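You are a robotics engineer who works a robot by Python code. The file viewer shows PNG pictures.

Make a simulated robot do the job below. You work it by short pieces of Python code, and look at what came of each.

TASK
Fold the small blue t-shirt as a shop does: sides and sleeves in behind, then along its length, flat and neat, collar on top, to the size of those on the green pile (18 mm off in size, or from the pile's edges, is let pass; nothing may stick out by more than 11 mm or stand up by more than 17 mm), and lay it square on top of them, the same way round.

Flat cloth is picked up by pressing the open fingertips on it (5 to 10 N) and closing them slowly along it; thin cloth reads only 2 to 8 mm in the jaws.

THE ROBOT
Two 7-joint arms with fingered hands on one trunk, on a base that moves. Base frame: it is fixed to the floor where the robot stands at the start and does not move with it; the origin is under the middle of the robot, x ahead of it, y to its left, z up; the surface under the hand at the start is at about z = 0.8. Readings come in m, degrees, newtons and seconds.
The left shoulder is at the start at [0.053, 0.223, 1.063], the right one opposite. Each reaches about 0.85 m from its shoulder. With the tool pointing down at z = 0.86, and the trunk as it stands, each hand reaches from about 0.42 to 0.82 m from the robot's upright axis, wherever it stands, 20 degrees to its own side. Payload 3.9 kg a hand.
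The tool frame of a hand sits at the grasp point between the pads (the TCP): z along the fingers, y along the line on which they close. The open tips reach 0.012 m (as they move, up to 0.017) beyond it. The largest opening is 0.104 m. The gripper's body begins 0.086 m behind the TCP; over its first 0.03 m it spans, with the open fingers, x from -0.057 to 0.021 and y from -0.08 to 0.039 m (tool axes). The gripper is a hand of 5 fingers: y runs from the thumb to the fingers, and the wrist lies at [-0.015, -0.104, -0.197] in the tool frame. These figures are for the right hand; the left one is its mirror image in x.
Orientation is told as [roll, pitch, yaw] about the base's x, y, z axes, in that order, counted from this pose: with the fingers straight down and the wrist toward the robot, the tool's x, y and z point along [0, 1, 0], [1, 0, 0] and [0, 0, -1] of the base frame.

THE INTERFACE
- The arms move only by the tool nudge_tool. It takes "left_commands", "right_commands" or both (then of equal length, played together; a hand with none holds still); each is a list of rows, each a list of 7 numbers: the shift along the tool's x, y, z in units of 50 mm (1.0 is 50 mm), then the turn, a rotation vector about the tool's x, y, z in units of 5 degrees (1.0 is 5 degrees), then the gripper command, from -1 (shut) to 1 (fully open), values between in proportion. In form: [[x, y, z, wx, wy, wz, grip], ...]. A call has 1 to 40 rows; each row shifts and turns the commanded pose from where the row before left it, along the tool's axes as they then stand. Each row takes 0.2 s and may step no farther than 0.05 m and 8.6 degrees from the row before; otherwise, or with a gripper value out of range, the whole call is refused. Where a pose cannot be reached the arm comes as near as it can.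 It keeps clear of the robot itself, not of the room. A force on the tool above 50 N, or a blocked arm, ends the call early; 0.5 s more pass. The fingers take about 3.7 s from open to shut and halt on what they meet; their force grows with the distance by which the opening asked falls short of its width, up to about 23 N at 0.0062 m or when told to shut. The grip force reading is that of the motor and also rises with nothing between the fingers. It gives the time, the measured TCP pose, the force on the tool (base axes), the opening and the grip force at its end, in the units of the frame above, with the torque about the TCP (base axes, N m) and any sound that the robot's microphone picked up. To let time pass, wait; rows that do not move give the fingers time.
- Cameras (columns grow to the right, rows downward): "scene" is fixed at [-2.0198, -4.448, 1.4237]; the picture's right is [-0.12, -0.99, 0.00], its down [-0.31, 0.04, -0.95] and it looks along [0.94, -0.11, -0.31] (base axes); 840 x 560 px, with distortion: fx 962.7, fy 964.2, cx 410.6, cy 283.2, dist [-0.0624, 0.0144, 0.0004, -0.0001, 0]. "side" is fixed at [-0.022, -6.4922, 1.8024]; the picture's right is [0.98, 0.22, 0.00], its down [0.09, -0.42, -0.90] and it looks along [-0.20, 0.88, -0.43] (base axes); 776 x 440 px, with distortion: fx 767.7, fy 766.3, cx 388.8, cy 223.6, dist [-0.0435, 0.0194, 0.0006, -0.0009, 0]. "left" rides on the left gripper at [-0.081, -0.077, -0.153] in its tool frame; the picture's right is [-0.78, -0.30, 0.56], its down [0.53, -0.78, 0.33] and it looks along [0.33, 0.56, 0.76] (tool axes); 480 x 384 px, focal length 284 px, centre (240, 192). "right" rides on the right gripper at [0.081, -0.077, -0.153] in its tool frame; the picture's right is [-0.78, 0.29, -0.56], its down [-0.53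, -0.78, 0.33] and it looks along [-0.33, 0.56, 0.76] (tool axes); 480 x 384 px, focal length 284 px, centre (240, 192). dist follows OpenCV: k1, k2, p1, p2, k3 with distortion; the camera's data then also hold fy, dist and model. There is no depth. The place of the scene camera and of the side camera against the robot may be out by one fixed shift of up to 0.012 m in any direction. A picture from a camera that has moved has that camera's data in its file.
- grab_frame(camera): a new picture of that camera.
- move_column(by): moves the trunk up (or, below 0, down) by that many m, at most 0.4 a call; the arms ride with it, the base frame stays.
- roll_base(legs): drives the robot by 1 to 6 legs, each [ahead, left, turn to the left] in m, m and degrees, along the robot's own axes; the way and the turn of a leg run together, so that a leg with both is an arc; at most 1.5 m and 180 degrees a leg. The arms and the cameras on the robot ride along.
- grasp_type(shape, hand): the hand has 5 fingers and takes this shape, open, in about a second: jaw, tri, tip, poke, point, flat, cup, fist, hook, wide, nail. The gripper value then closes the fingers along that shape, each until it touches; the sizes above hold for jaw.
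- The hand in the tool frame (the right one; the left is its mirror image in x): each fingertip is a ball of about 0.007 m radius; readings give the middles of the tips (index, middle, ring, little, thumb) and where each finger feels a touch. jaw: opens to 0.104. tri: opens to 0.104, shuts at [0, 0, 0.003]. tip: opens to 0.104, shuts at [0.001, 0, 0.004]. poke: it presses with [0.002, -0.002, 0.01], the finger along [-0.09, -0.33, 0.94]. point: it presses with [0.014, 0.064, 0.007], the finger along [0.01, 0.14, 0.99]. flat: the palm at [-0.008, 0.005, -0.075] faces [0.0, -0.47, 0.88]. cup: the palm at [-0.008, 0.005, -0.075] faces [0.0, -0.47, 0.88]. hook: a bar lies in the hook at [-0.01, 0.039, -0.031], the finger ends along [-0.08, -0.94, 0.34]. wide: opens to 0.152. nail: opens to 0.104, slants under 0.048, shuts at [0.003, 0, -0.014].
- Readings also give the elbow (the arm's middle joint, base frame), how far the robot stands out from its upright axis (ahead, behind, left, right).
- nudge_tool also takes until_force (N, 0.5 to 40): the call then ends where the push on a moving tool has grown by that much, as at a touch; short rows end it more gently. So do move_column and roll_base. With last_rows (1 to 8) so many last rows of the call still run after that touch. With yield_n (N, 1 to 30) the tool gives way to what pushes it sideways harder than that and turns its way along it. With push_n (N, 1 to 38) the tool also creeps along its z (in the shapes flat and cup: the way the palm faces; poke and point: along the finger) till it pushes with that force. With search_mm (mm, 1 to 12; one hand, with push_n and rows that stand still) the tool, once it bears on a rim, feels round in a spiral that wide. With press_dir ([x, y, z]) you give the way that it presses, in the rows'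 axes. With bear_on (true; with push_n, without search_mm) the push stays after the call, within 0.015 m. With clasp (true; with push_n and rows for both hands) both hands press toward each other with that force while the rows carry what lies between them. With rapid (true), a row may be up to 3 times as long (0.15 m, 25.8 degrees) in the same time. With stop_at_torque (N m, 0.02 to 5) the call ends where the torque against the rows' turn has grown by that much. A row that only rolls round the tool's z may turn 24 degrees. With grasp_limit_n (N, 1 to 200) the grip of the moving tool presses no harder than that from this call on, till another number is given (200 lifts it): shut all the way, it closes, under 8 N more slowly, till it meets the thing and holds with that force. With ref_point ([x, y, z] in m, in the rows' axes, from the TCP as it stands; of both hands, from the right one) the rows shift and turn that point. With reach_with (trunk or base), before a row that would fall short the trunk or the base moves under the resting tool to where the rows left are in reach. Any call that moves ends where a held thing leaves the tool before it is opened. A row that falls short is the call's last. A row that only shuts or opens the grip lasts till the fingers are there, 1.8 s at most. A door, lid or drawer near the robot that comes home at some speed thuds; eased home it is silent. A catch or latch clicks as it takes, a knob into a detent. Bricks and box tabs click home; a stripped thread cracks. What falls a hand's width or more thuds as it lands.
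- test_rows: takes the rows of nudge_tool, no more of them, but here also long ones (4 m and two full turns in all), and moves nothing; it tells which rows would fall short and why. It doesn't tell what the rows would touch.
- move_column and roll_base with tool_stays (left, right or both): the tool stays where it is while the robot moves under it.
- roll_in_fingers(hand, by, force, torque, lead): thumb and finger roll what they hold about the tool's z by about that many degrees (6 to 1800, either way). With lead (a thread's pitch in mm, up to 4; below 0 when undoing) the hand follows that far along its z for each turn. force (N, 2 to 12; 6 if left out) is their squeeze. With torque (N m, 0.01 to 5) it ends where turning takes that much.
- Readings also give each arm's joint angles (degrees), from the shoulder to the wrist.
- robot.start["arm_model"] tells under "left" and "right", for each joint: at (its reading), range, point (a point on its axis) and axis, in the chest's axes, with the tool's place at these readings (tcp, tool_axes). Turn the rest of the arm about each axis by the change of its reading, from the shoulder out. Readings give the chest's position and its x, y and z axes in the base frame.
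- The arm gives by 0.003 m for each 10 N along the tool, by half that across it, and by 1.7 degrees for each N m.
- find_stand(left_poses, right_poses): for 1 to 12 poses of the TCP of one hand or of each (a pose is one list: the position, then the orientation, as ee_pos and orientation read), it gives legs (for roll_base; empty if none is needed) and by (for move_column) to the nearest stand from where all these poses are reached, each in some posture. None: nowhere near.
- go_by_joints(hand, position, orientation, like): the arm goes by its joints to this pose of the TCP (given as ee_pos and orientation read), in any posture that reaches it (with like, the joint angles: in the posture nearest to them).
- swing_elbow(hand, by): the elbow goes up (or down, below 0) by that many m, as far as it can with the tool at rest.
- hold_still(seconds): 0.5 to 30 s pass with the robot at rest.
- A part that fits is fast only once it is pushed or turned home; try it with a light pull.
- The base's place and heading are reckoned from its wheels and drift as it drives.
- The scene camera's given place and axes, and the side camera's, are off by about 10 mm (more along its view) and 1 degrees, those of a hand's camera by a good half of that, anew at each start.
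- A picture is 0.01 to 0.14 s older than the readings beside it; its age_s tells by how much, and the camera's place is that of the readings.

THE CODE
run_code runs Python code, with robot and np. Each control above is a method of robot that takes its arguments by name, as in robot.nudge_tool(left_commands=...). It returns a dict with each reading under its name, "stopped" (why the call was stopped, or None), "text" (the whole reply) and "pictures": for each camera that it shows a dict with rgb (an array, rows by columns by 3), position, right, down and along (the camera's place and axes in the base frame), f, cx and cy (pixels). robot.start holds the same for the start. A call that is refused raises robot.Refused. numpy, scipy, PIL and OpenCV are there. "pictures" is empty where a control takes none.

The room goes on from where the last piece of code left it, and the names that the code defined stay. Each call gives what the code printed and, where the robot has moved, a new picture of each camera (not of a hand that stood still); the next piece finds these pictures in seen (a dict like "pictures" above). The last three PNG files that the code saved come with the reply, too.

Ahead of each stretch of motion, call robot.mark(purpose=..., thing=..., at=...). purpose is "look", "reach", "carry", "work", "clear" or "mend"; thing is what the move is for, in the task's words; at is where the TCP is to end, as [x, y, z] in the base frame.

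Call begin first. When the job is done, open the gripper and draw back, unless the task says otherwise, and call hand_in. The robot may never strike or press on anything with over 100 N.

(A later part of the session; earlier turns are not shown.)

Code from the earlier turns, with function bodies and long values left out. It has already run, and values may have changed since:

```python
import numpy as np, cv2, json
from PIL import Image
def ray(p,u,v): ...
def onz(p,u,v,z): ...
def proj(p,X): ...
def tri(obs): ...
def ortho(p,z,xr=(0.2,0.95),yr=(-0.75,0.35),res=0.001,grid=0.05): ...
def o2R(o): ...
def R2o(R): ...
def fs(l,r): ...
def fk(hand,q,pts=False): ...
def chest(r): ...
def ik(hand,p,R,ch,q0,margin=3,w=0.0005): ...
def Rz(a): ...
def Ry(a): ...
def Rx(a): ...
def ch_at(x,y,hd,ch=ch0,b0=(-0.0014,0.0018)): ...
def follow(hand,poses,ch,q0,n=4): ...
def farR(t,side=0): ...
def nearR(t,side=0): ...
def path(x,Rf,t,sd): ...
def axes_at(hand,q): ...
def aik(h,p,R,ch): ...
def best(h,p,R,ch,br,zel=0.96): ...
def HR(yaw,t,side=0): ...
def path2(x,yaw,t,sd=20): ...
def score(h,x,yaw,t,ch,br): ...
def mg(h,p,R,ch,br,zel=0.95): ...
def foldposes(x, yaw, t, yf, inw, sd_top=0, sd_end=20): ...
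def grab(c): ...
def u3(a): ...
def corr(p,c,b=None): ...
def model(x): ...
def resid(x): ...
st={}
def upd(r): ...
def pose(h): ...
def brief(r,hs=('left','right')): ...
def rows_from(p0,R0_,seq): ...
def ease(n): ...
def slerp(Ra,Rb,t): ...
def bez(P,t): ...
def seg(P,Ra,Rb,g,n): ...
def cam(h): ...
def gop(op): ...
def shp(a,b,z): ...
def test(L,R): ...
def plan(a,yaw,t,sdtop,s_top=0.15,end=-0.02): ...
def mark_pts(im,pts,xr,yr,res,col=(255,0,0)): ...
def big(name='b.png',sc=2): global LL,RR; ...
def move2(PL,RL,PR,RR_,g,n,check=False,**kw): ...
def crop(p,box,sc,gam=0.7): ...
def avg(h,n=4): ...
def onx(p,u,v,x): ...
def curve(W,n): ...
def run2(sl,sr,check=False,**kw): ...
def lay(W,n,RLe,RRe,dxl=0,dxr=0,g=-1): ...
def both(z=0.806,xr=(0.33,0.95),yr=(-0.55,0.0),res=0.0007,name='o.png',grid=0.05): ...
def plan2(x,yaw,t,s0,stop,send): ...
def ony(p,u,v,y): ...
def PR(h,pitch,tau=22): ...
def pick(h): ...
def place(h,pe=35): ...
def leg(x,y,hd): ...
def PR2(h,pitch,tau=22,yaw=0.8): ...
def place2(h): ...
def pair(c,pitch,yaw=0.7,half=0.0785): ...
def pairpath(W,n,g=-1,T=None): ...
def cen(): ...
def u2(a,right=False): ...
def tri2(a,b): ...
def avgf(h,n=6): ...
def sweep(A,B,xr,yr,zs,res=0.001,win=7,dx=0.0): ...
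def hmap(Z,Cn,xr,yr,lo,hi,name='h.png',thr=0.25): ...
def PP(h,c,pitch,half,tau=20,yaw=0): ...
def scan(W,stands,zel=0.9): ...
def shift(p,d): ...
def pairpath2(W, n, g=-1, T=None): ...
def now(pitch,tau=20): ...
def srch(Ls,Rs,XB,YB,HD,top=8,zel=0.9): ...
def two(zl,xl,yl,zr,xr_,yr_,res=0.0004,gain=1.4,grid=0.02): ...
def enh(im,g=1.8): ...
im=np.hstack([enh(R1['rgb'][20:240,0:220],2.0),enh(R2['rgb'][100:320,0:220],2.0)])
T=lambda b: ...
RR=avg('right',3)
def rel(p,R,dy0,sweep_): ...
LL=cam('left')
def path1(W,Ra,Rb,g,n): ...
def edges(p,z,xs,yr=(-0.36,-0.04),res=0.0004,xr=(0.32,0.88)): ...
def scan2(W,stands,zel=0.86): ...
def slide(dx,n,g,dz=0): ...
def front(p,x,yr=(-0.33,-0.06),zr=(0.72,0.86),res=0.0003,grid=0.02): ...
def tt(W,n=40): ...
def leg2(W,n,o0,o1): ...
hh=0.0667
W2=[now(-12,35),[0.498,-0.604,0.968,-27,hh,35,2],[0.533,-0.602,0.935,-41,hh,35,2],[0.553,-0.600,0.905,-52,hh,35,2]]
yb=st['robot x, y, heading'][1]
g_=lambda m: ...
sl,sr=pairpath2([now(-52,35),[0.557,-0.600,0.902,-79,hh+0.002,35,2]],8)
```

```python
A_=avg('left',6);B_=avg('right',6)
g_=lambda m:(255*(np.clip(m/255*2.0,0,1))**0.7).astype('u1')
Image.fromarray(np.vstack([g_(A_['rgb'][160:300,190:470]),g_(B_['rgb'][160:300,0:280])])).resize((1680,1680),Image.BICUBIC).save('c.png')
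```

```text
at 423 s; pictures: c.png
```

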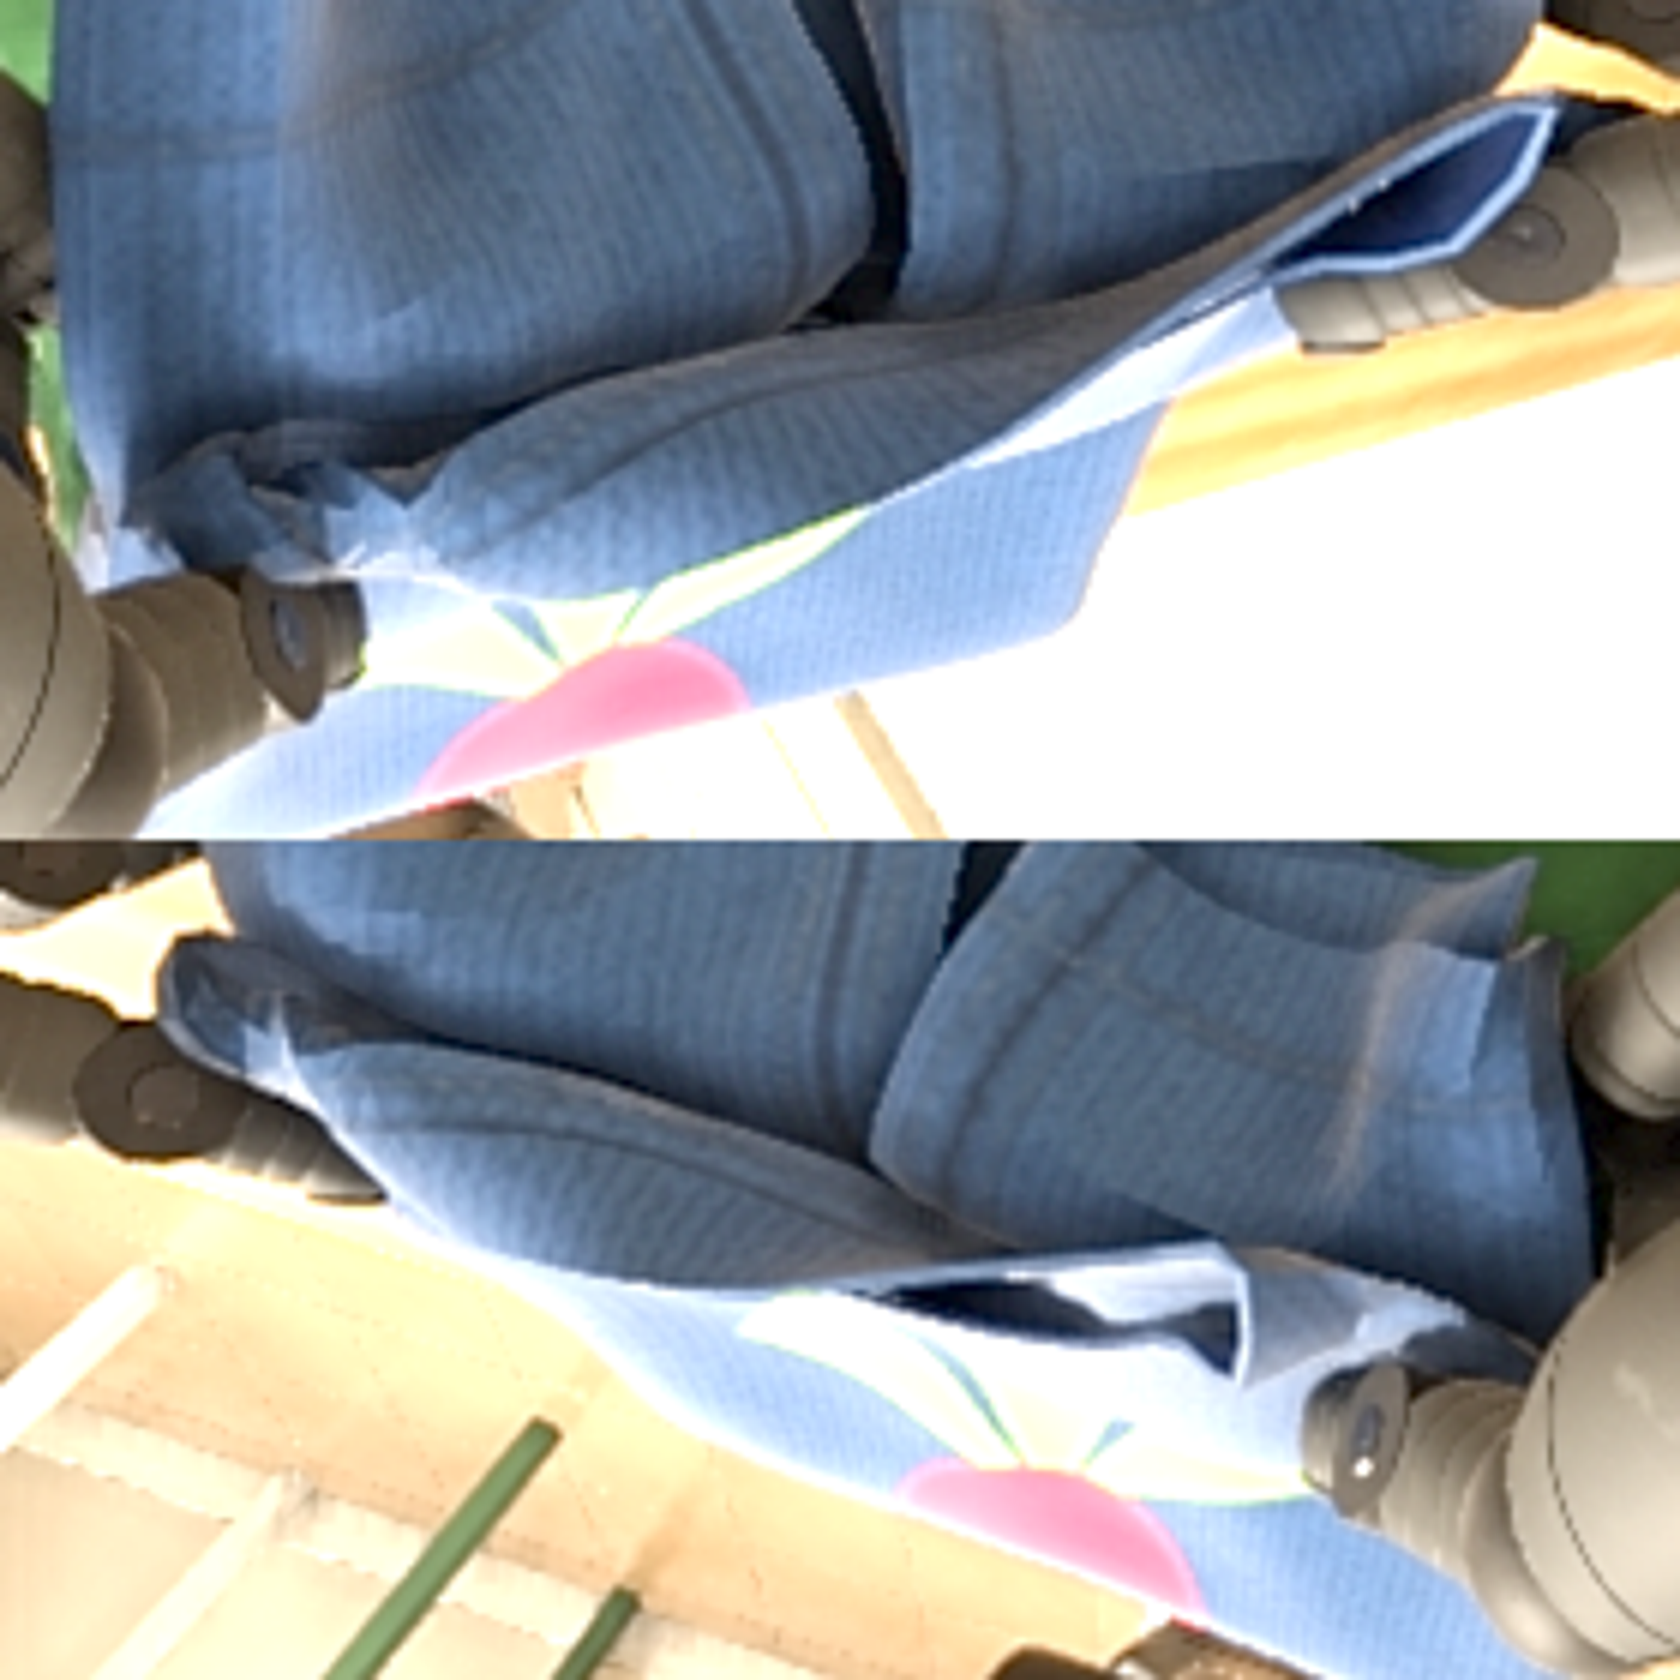

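```python
def cz(a,b):
    return tri2((2*(190+a[0]/6),2*(160+a[1]/6)),(960+2*(b[0]/6),2*(160+(b[1]-840)/6)))
for nm,a,b in [('R top',(1555,103),(1220,1247)),('R low',(1530,178),(1245,1375)),('R low2',(1460,255),(1245,1375)),('L pk',(415,505),(290,1045)),('L pk2',(330,520),(248,1035)),('neck',(660,580),(560,1265))]:
    print(nm,cz(a,b))
for nm,a,b in [('hemL corner',(600,257),(1292,261)),('hemR corner',(660,283),(1310,305)),('hem outer L',(398,317),(1040,219)),('hem outer R',(820,229),(1472,326))]:
    print(nm,tri2(a,b))
print(LL['position'],RR['position'])
```

```text
R top (array([ 0.6016, -0.6519,  0.9269]), np.float64(0.0006))
R low (array([ 0.5897, -0.6556,  0.9284]), np.float64(0.0015))
R low2 (array([ 0.5802, -0.6539,  0.9255]), np.float64(0.0011))
L pk (array([ 0.579 , -0.5435,  0.9212]), np.float64(0.0008))
L pk2 (array([ 0.5769, -0.536 ,  0.9195]), np.float64(0.0002))
neck (array([ 0.5556, -0.5703,  0.9225]), np.float64(0.0003))
hemL corner (array([ 0.6038, -0.5954,  0.8572]), np.float64(0.0005))
hemR corner (array([ 0.6   , -0.6098,  0.8731]), np.float64(0.0004))
hem outer L (array([ 0.616 , -0.522 ,  0.8854]), np.float64(0.0002))
hem outer R (array([ 0.6107, -0.6657,  0.8753]), np.float64(0.0006))
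[ 0.70577616 -0.50956593  1.00775256] [ 0.71985378 -0.68532054  1.01181481]
at 423 s; pictures: none, as the robot has not moved
```

```python
h2=hh+0.002
robot.mark(purpose='carry',thing='folded blue t-shirt onto the green pile',at=[0.565,-0.600,0.883])
sl,sr=pairpath2([now(-79,35),[0.565,-0.600,0.883,-63,h2,35,2]],7);r=run2(sl,sr)
if r is not None and r['stopped'] is None and min(st['left_contact_force'][2],st['right_contact_force'][2])<3:
    robot.mark(purpose='clear',thing='folded blue t-shirt',at=[0.64,-0.600,0.89])
    g=gop(0.022)
    r=robot.nudge_tool(left_commands=[[0,0,0,0,0,0,g]],right_commands=[[0,0,0,0,0,0,g]]);brief(r)
    big()
```

```text
t 425.1 stopped None
  left [0.5622, -0.5308, 0.883] [-35.5, 63.2, 1.5] F [1.8, -2.1, -0.7] op 0.0053 gf 23.1 q [86.7, 22.5, -66.1, 55.1, 103.9, -99.4, 63.9] el [0.371, -0.275, 1.007]
  right [0.5669, -0.6682, 0.8827] [35.4, 63.0, 2.5] F [-0.2, -2.5, -2.3] op 0.0008 gf 23.2 q [90.3, 18.8, -72.8, 49.0, 108.3, -98.7, 58.4] el [0.383, -0.917, 1.024]
  | left joints allow a turn about the tool's z of: [100.0, -30.0]
  | right joints allow a turn about the tool's z of: [30.0, -90.0]
t 426.6 stopped None
  left [0.5622, -0.5308, 0.8831] [-35.5, 63.2, 1.5] F [1.9, -2.0, -0.4] op 0.0247 gf 0.0 q [86.7, 22.4, -66.1, 55.0, 103.9, -99.4, 63.9] el [0.371, -0.276, 1.007]
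  right [0.567, -0.6683, 0.8828] [35.4, 63.0, 2.5] F [-0.3, -2.8, -2.1] op 0.0249 gf 0.1 q [90.3, 18.8, -72.8, 49.0, 108.3, -98.8, 58.4] el [0.383, -0.917, 1.024]
  | left joints allow a turn about the tool's z of: [100.0, -30.0]
  | right joints allow a turn about the tool's z of: [30.0, -90.0]
at 428 s; pictures: scene, right, left, side, b.png
```

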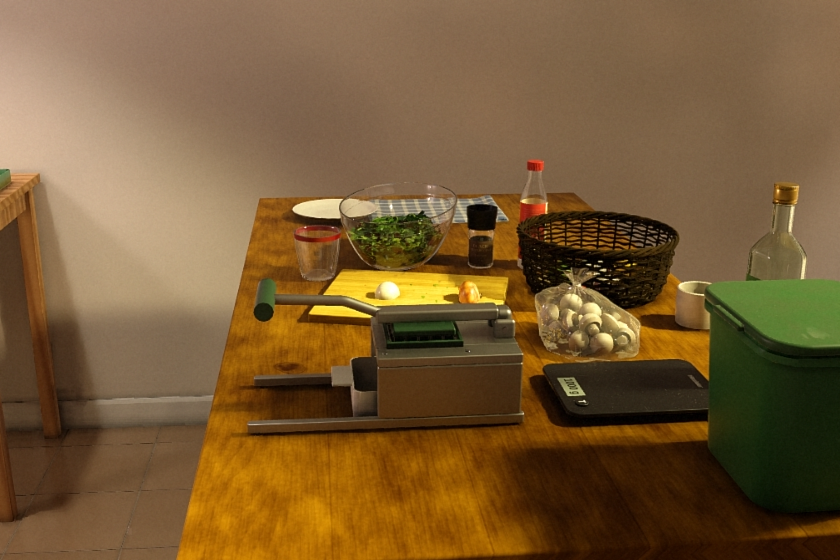

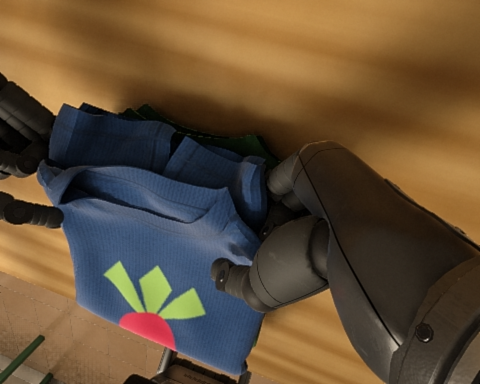

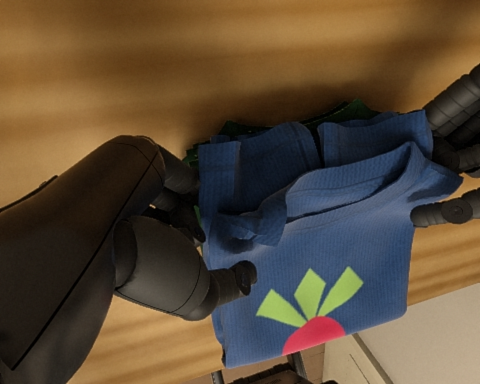

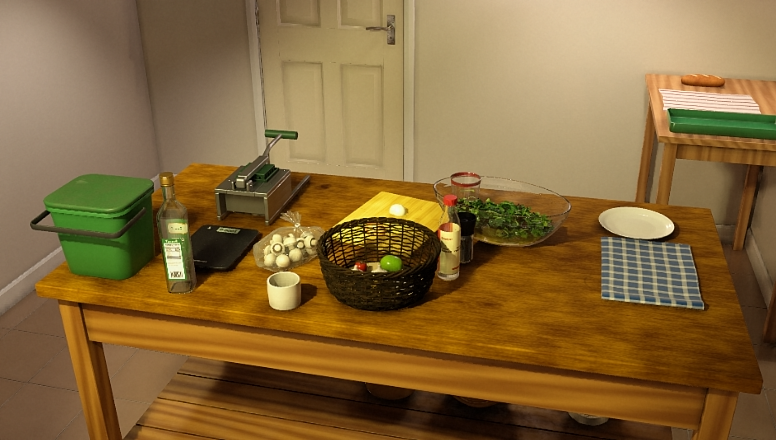

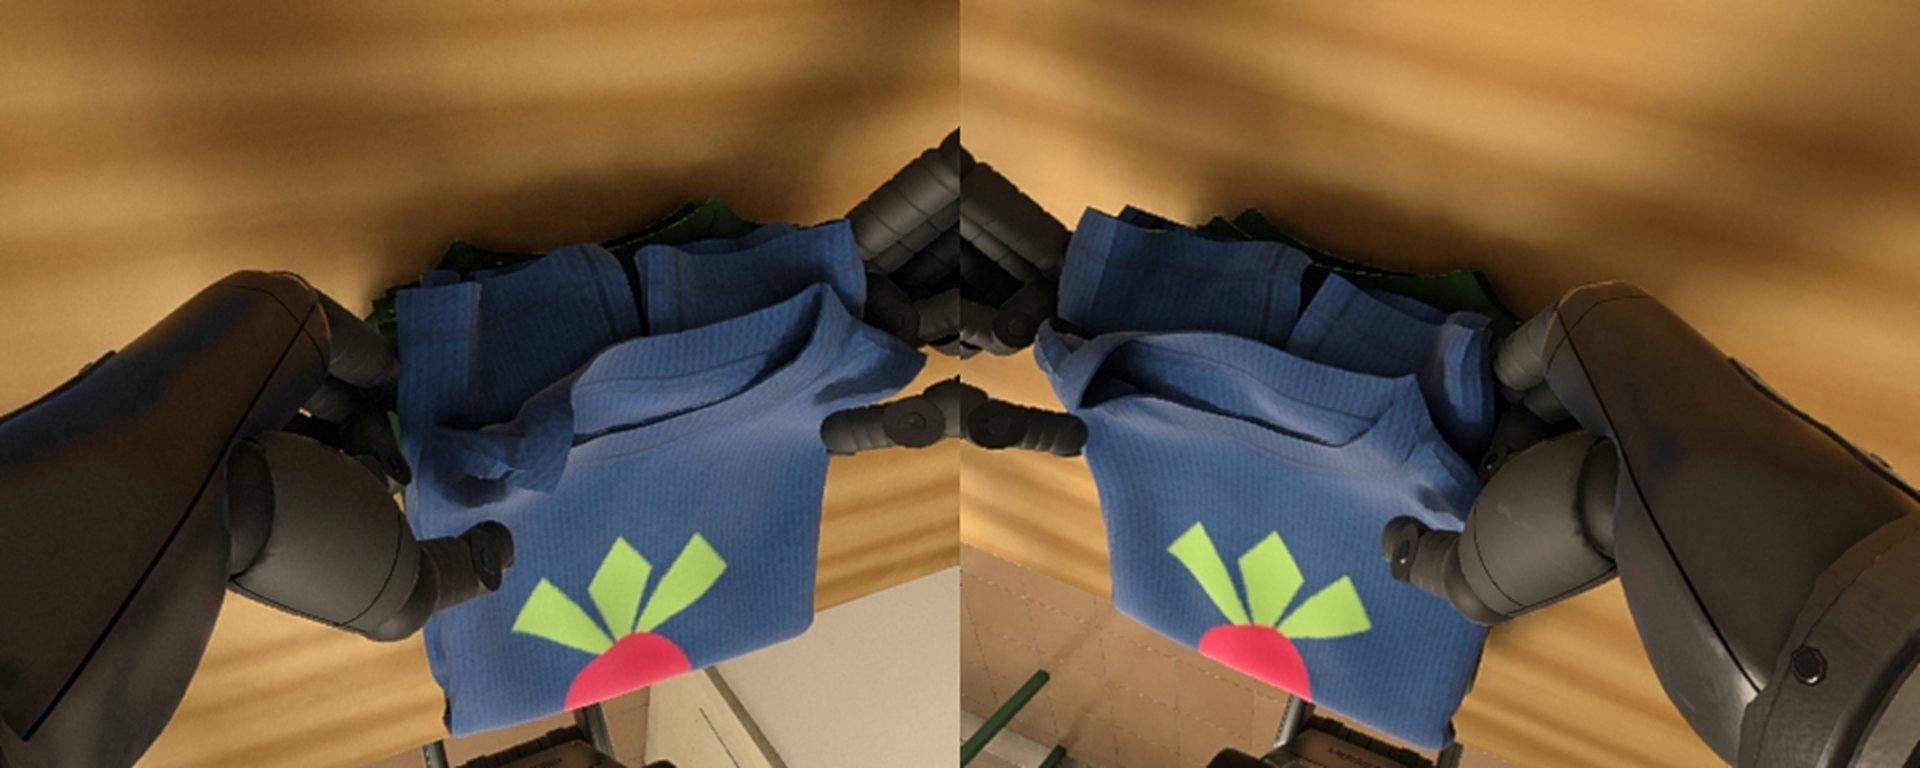

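```python
for nm,a,b in [('R pk',(824,284),(1415,374)),('L pk?',(555,492),(1082,408)),('hemL outer',(398,291),(1088,207)),('hemR outer',(850,220),(1487,316)),('hemR in',(637,250),(1333,273)),('leaf',(513,631),(1168,549)),('leafM',(620,537),(1274,531)),('leafR',(727,565),(1371,626)),('thumbL',(512,550),(1086,437)),('thumbR',(822,433),(1384,545))]:
    print(nm,tri2(a,b))
for h in('left','right'):
    p,R=pose(h);print(h,[(p+R@np.array(t)).round(3).tolist() for t in (st[h+'_fingertips'][0],st[h+'_fingertips'][4])])
A_=avg('left',6);B_=avg('right',6)
g_=lambda m:(255*(np.clip(m/255*1.6,0,1))**0.75).astype('u1')
Image.fromarray(np.vstack([g_(A_['rgb'][120:280,190:470]),g_(B_['rgb'][120:280,0:280])])).resize((1400,1600),Image.BICUBIC).save('c.png')
```

```text
R pk (array([ 0.6113, -0.6534,  0.8879]), np.float64(0.0007))
L pk? (array([ 0.5769, -0.5531,  0.9094]), np.float64(0.0007))
hemL outer (array([ 0.6276, -0.5241,  0.8682]), np.float64(0.0004))
hemR outer (array([ 0.6287, -0.6691,  0.8774]), np.float64(0.0028))
hemR in (array([ 0.6212, -0.6091,  0.8512]), np.float64(0.0007))
leaf (array([ 0.4721, -0.5463,  0.8674]), np.float64(0.0007))
leafM (array([ 0.5026, -0.598 ,  0.863 ]), np.float64(0.0004))
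leafR (array([ 0.4711, -0.6499,  0.8675]), np.float64(0.0005))
thumbL (array([ 0.5532, -0.5413,  0.8999]), np.float64(0.0026))
thumbR (array([ 0.5571, -0.6563,  0.8984]), np.float64(0.0028))
left [[0.567, -0.533, 0.864], [0.552, -0.534, 0.898]]
right [[0.572, -0.665, 0.865], [0.556, -0.667, 0.898]]
at 428 s; pictures: c.png
```

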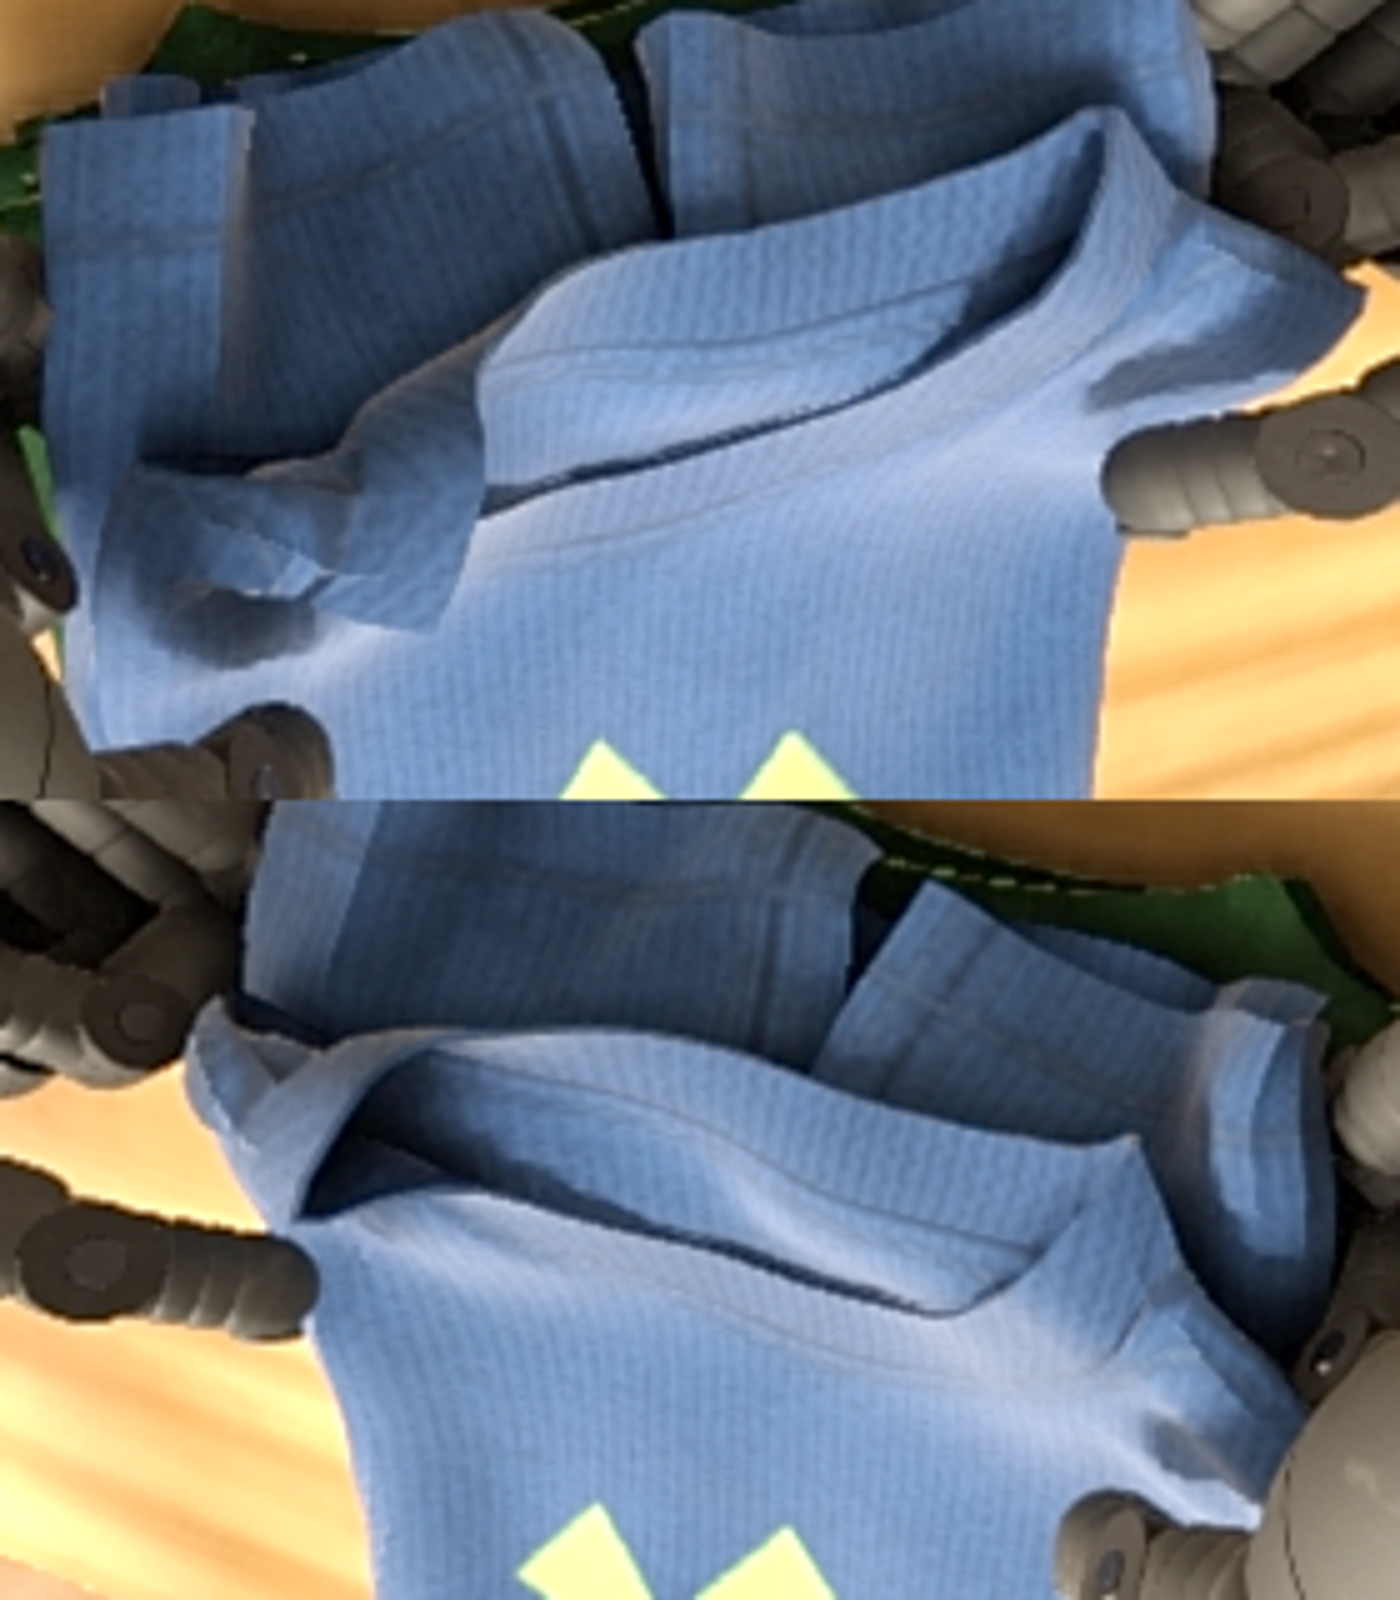

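```python
Wd=[now(-63,35),[0.60,-0.601,0.881,-60,h2-0.001,35,2],[0.628,-0.600,0.880,-56,h2+0.003,36,2],[0.652,-0.600,0.886,-50,h2+0.014,38,1],[0.66,-0.600,0.91,-44,h2+0.03,38,0]]
sl,sr=pairpath2(Wd,16,gop(0.022));print(test(sl,sr))
robot.mark(purpose='clear',thing='folded blue t-shirt',at=[0.66,-0.600,0.91])
r=run2(sl,sr);big()
two(0.86,(0.35,0.72),(-0.80,-0.41),0.86,(0.35,0.72),(-0.80,-0.41),res=0.0005)
```

```text
every row is in reach
t 431.9 stopped None
  left [0.6598, -0.5014, 0.9101] [-37.7, 43.9, 0.3] F [2.0, -1.4, -0.6] op 0.019 gf 0.1 q [94.7, 15.8, -65.4, 33.0, 96.2, -91.1, 42.4] el [0.387, -0.312, 1.05]
  right [0.6607, -0.6982, 0.9104] [38.0, 44.0, -0.1] F [-0.4, -2.5, -2.5] op 0.0247 gf 0.0 q [96.7, 15.8, -73.8, 33.6, 104.0, -88.0, 43.5] el [0.389, -0.9, 1.059]
  | left joints allow a turn about the tool's z of: [50.0, -10.0]
  | right joints allow a turn about the tool's z of: [10.0, -50.0]
at 432 s; pictures: scene, right, left, side, b.png, o.png
```

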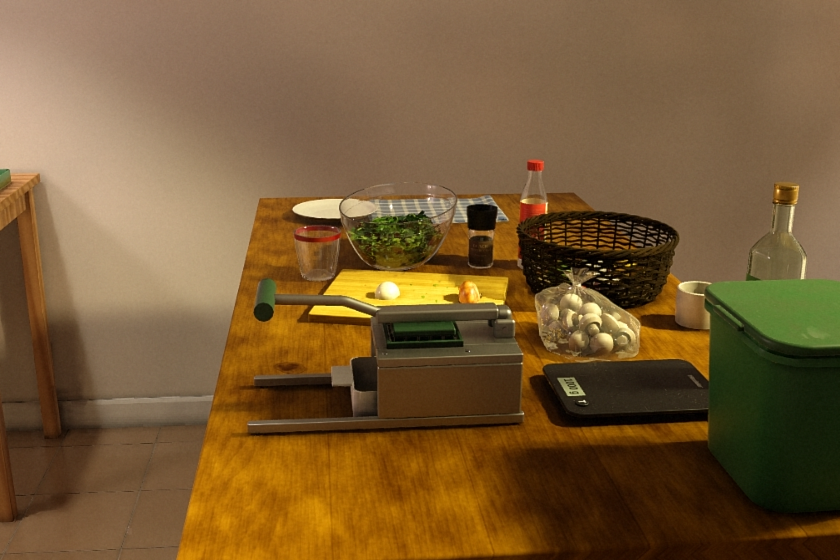

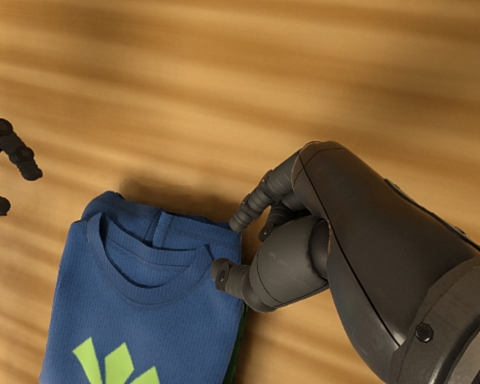

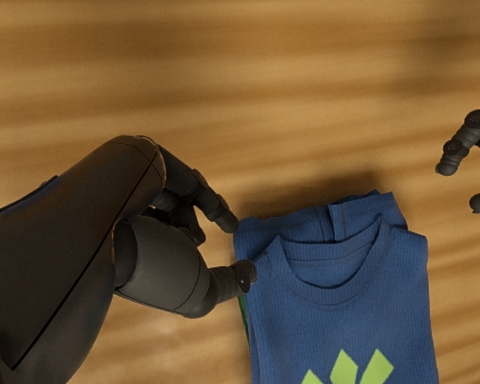

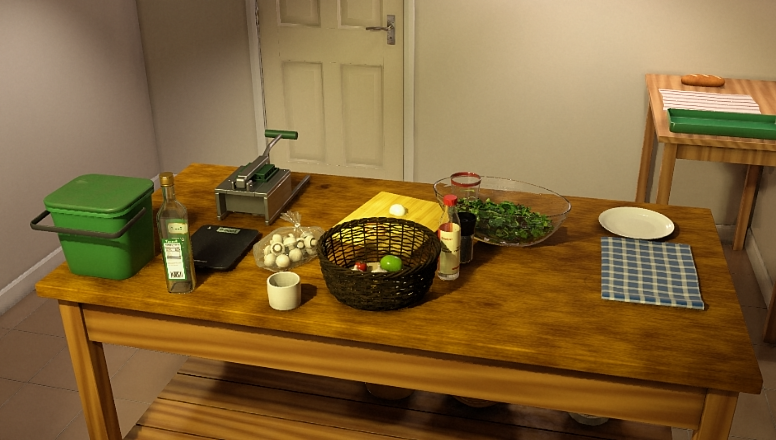

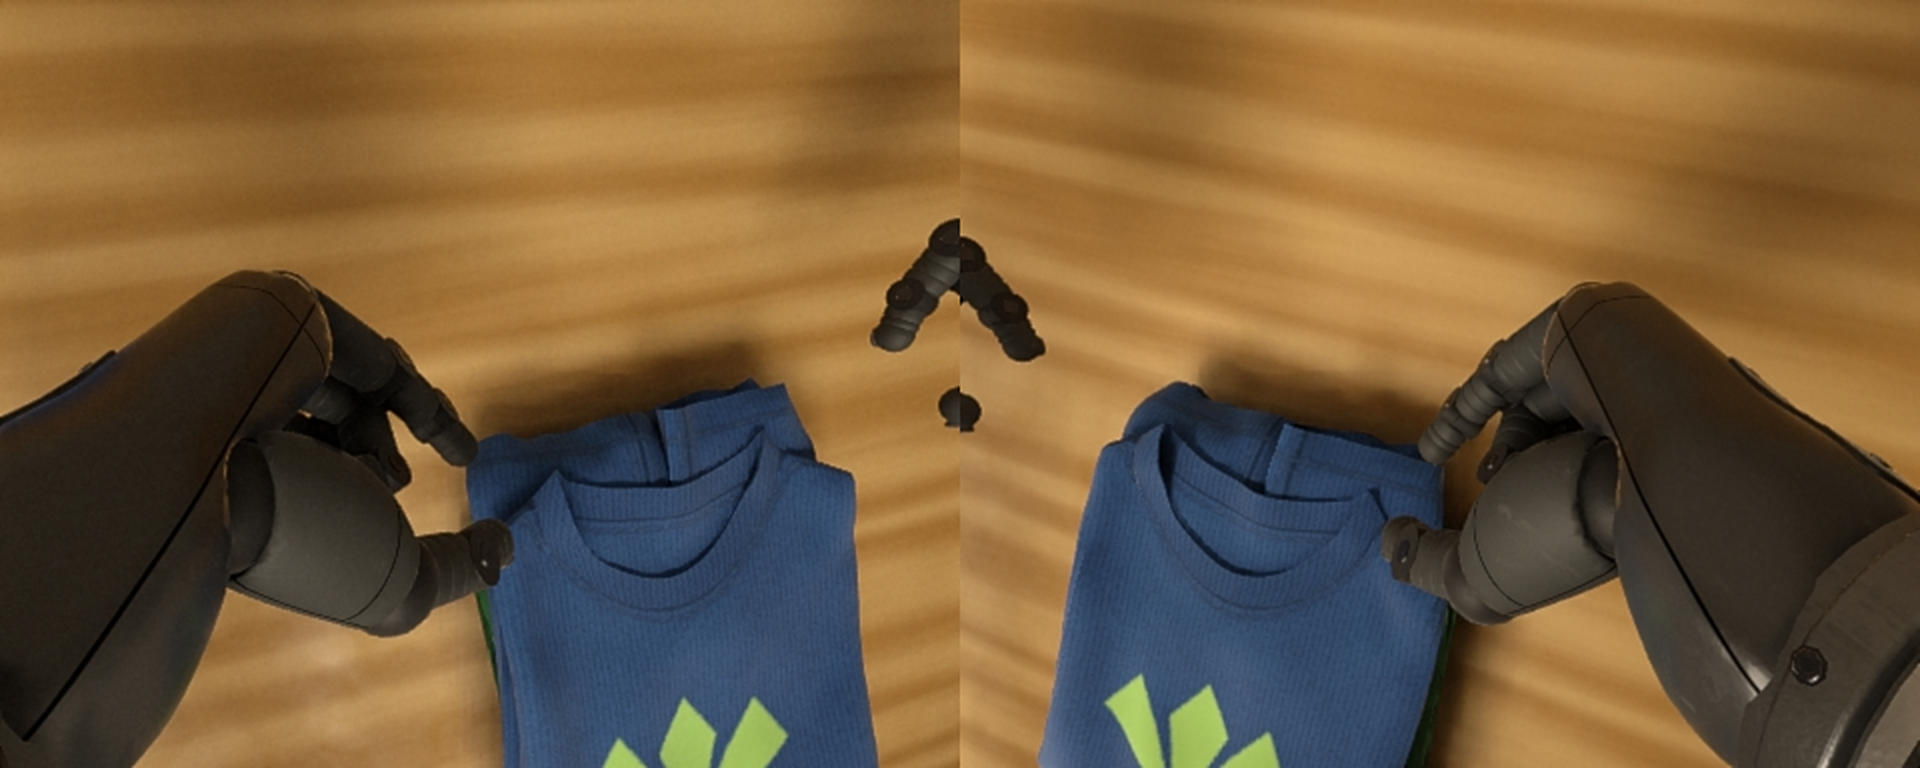

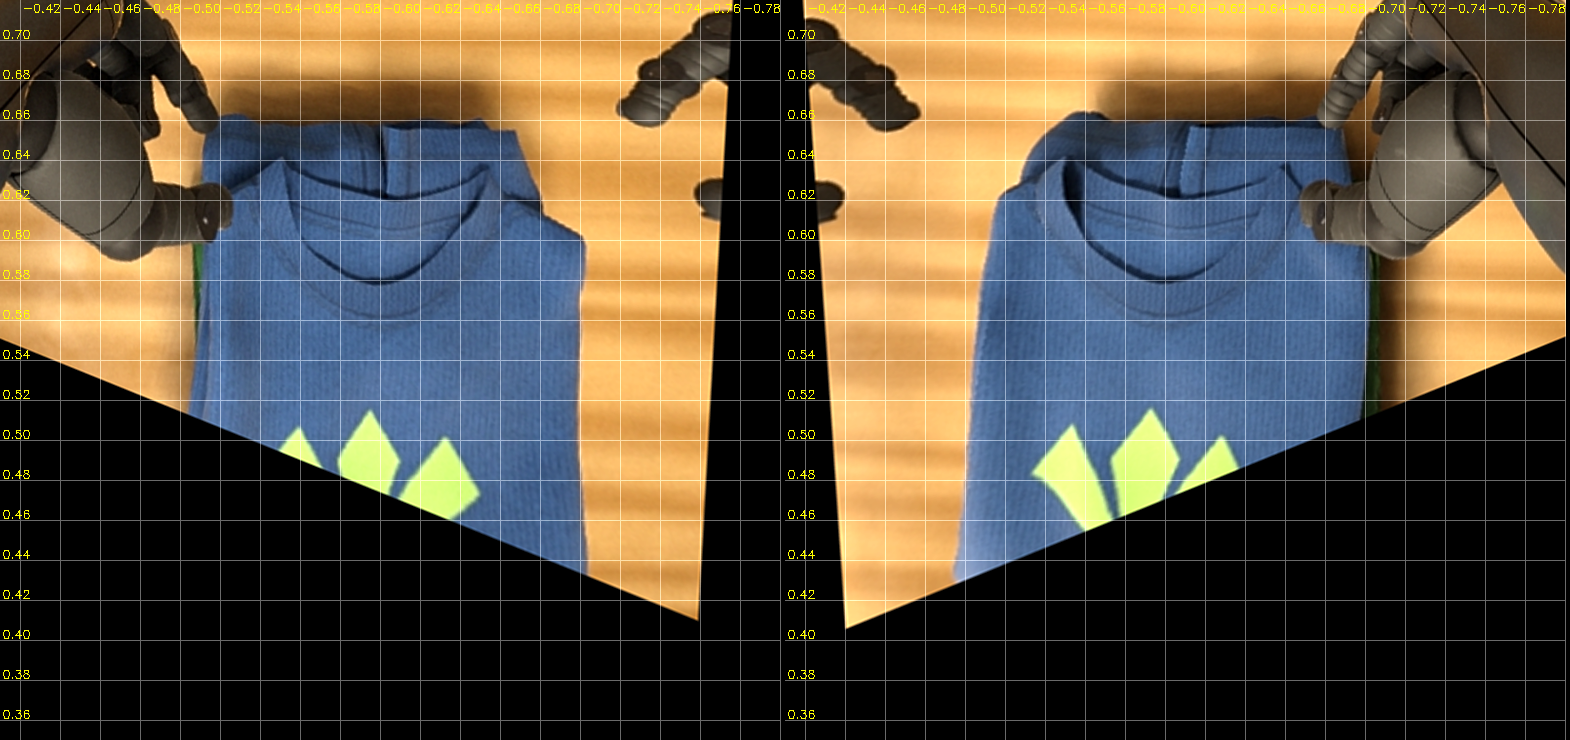

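```python
for nm,a,b in [('R pk',(763,426),(1375,487)),('L pk',(557,469),(1163,424)),('hemR in',(658,409),(1288,423)),('hem bottom R',(752,379),(1420,445)),('hem outer R',(786,383),(1443,463)),('hem L',(497,434),(1183,381)),('leafM',(683,698),(1212,684)),('leafR',(754,697),(1270,732)),('leafL',(618,738),(1143,674)),('front neck',(648,577),(1250,576))]:
    print(nm,tri2(a,b))
print(LL['position'],RR['position'])
A_=avg('left',6);B_=avg('right',6)
g_=lambda m:(255*(np.clip(m/255*1.6,0,1))**0.75).astype('u1')
Image.fromarray(np.vstack([g_(A_['rgb'][170:310,210:450]),g_(B_['rgb'][170:310,30:270])])).resize((1440,1680),Image.BICUBIC).save('c.png')
Z,Cn=sweep(A_,B_,(0.48,0.68),(-0.72,-0.49),np.arange(0.80,0.90,0.002),dx=0.001,win=4);hmap(Z,Cn,(0.48,0.68),(-0.72,-0.49),0.82,0.89)
```

```text
R pk (array([ 0.6358, -0.6584,  0.8544]), np.float64(0.0008))
L pk (array([ 0.6423, -0.5508,  0.8613]), np.float64(0.0001))
hemR in (array([ 0.6539, -0.6085,  0.8484]), np.float64(0.0001))
hem bottom R (array([ 0.6542, -0.6708,  0.8342]), np.float64(0.001))
hem outer R (array([ 0.6502, -0.6847,  0.8411]), np.float64(0.0012))
hem L (array([ 0.6559, -0.535 ,  0.8293]), np.float64(0.0008))
leafM (array([ 0.5163, -0.5943,  0.8606]), np.float64(0.0007))
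leafR (array([ 0.5055, -0.6304,  0.8636]), np.float64(0.0005))
leafL (array([ 0.5114, -0.5575,  0.8642]), np.float64(0.0005))
front neck (array([ 0.5673, -0.5959,  0.8398]), np.float64(0.0007))
[ 0.72177374 -0.4774074   1.08282563] [ 0.72714777 -0.72979398  1.09156987]
at 432 s; pictures: c.png, h.png
```

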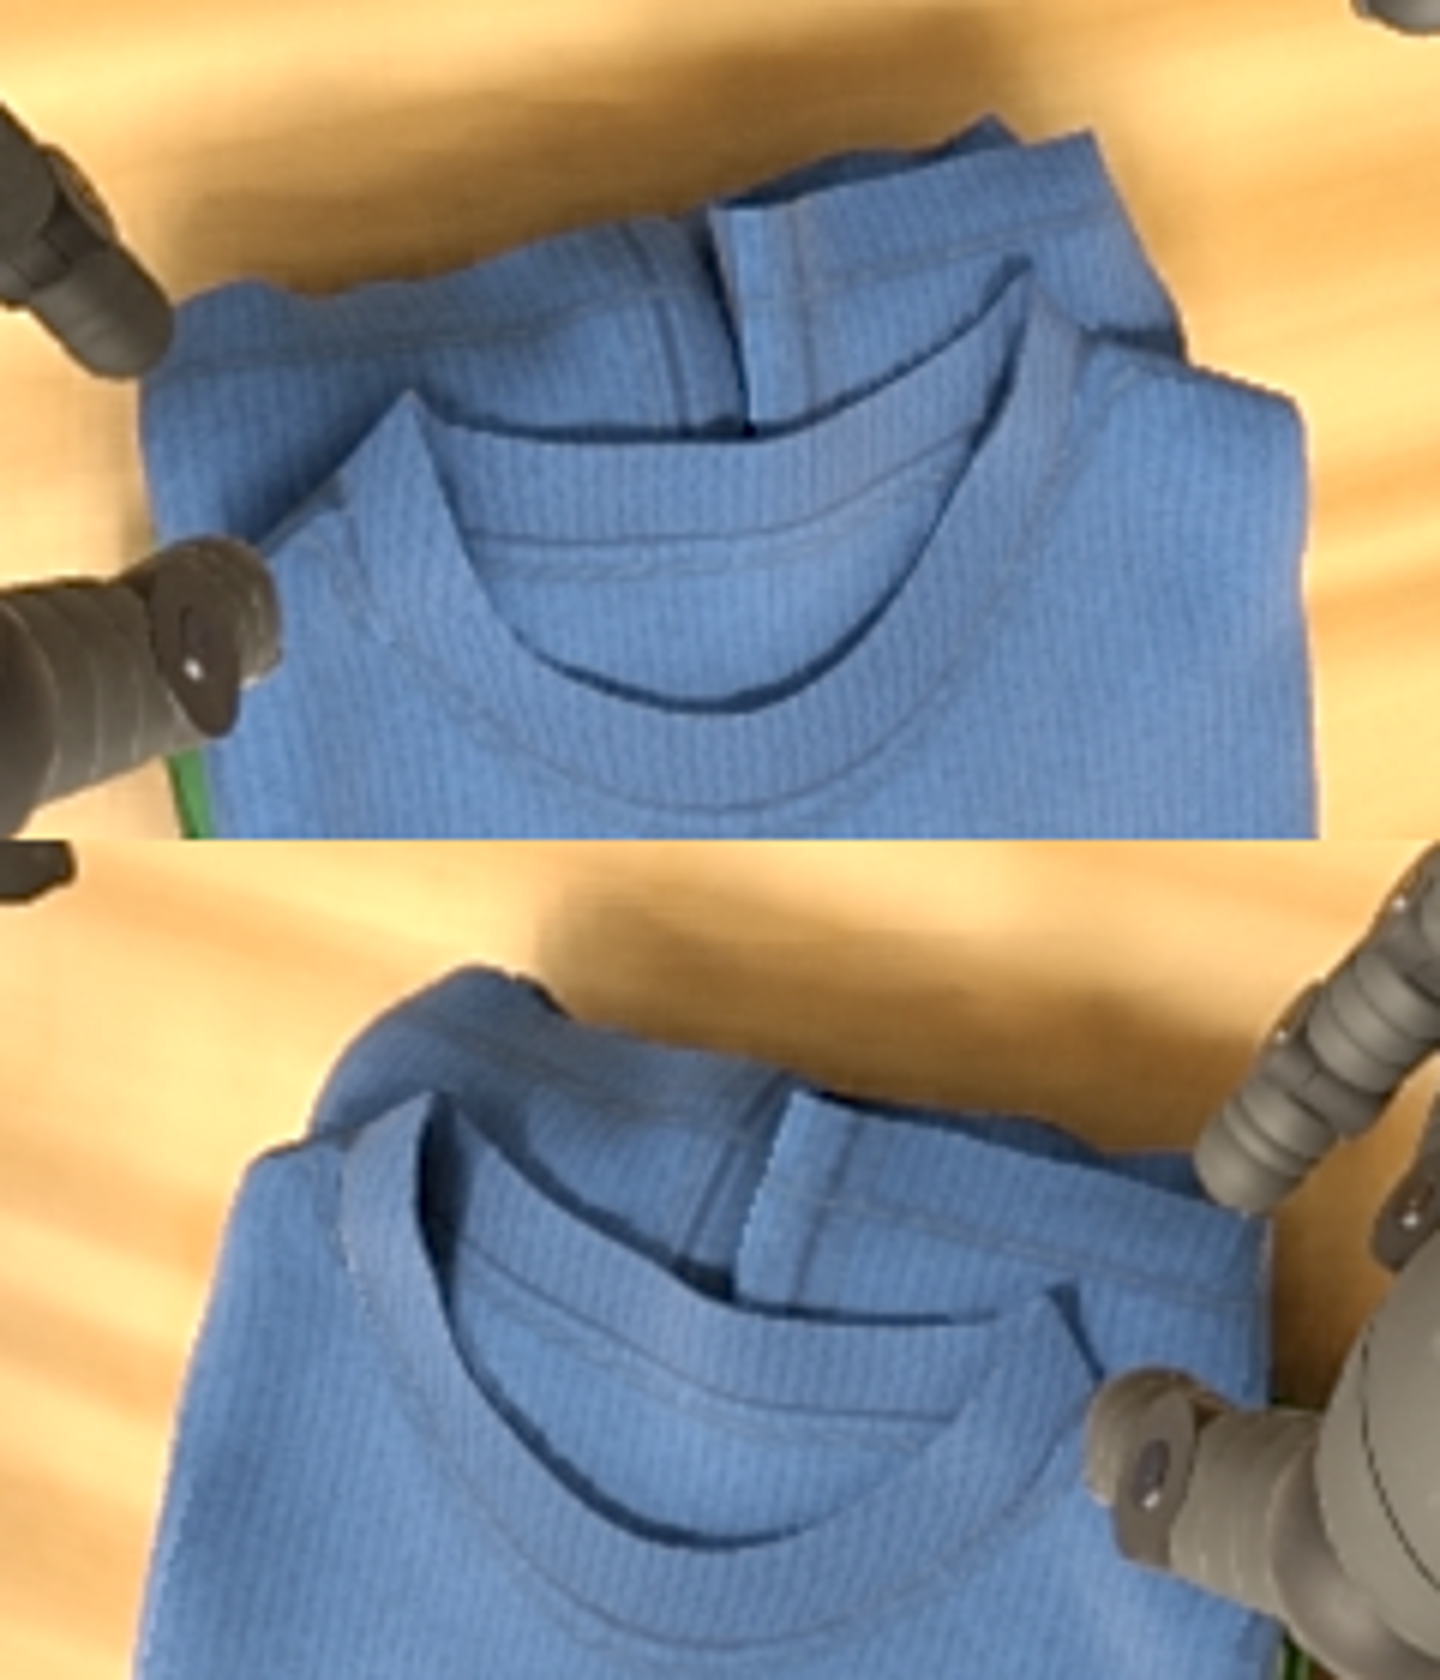

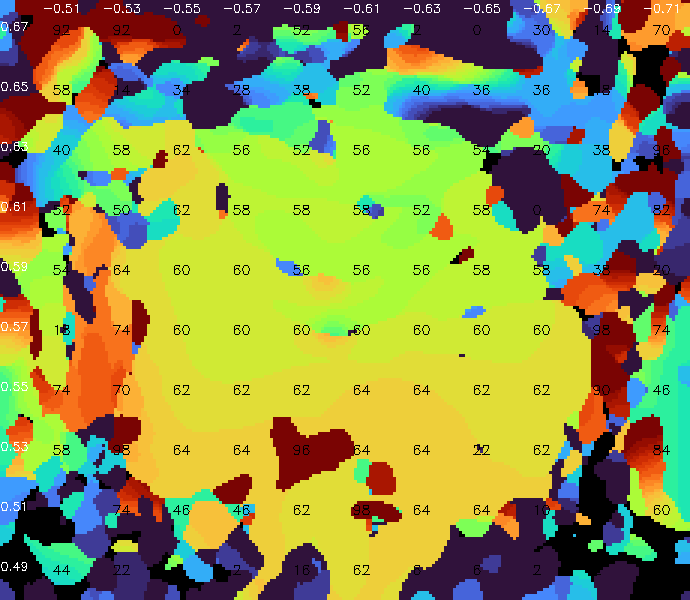

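```python
def tips(h):
    p,R=pose(h);return [(p+R@np.array(t)).round(4) for t in (st[h+'_fingertips'][0],st[h+'_fingertips'][4])]
for h in('left','right'): print(h,st[h+'_opening'],st[h+'_fingertips'][0],st[h+'_fingertips'][4],tips(h))
print(tri2((462,451),(1027,345)),tri2((888,336),(1432,449)))
# heights along the hem's stitch line and the neck
def cz2(a,b): return tri2((2*(210+a[0]/6),2*(170+a[1]/6)),(960+2*(30+b[0]/6),2*(170+(b[1]-840)/6)))
for nm,a,b in [('R seam x',(795,283),(835,1205)),('L seam x',(655,296),(738,1143)),('Lpk',(411,390),(428,1093)),('Rpk',(1024,258),(1058,1286)),('L band base',(340,505),(340,1150)),('R band base',(1085,335),(1100,1385)),('R flap corner',(712,208),(798,1088))]:
    print(nm,cz2(a,b))
for zz in (0.845,0.858):
    a=ortho(A_,zz,(0.59,0.68),(-0.72,-0.49),0.00025,0.01);b=ortho(B_,zz,(0.59,0.68),(-0.72,-0.49),0.00025,0.01)
    if zz==0.845: im=np.hstack([a,b])
    else: im=np.vstack([im,np.hstack([a,b])])
Image.fromarray(g_(im)).save('o.png')
```

```text
left 0.019 [0.0007, 0.0177, 0.0039] [-0.0007, -0.0182, 0.0034] [array([ 0.6701, -0.5032,  0.8953]), array([ 0.6451, -0.5041,  0.9211])]
right 0.0247 [0.0002, 0.0184, 0.0043] [-0.0003, -0.0187, 0.0034] [array([ 0.6717, -0.6954,  0.8953]), array([ 0.6453, -0.6963,  0.9213])]
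(array([ 0.6716, -0.5066,  0.8959]), np.float64(0.0019)) (array([ 0.673 , -0.6895,  0.895 ]), np.float64(0.0011))
R seam x (array([ 0.6389, -0.6186,  0.8521]), np.float64(0.0008))
L seam x (array([ 0.6417, -0.5974,  0.8466]), np.float64(0.0002))
Lpk (array([ 0.6421, -0.5507,  0.8614]), np.float64(0.0))
Rpk (array([ 0.6354, -0.6575,  0.8545]), np.float64(0.0002))
L band base (array([ 0.6292, -0.537 ,  0.8632]), np.float64(0.0003))
R band base (array([ 0.6212, -0.6668,  0.8548]), np.float64(0.0011))
R flap corner (array([ 0.654 , -0.6077,  0.849 ]), np.float64(0.0001))
at 432 s; pictures: o.png
```

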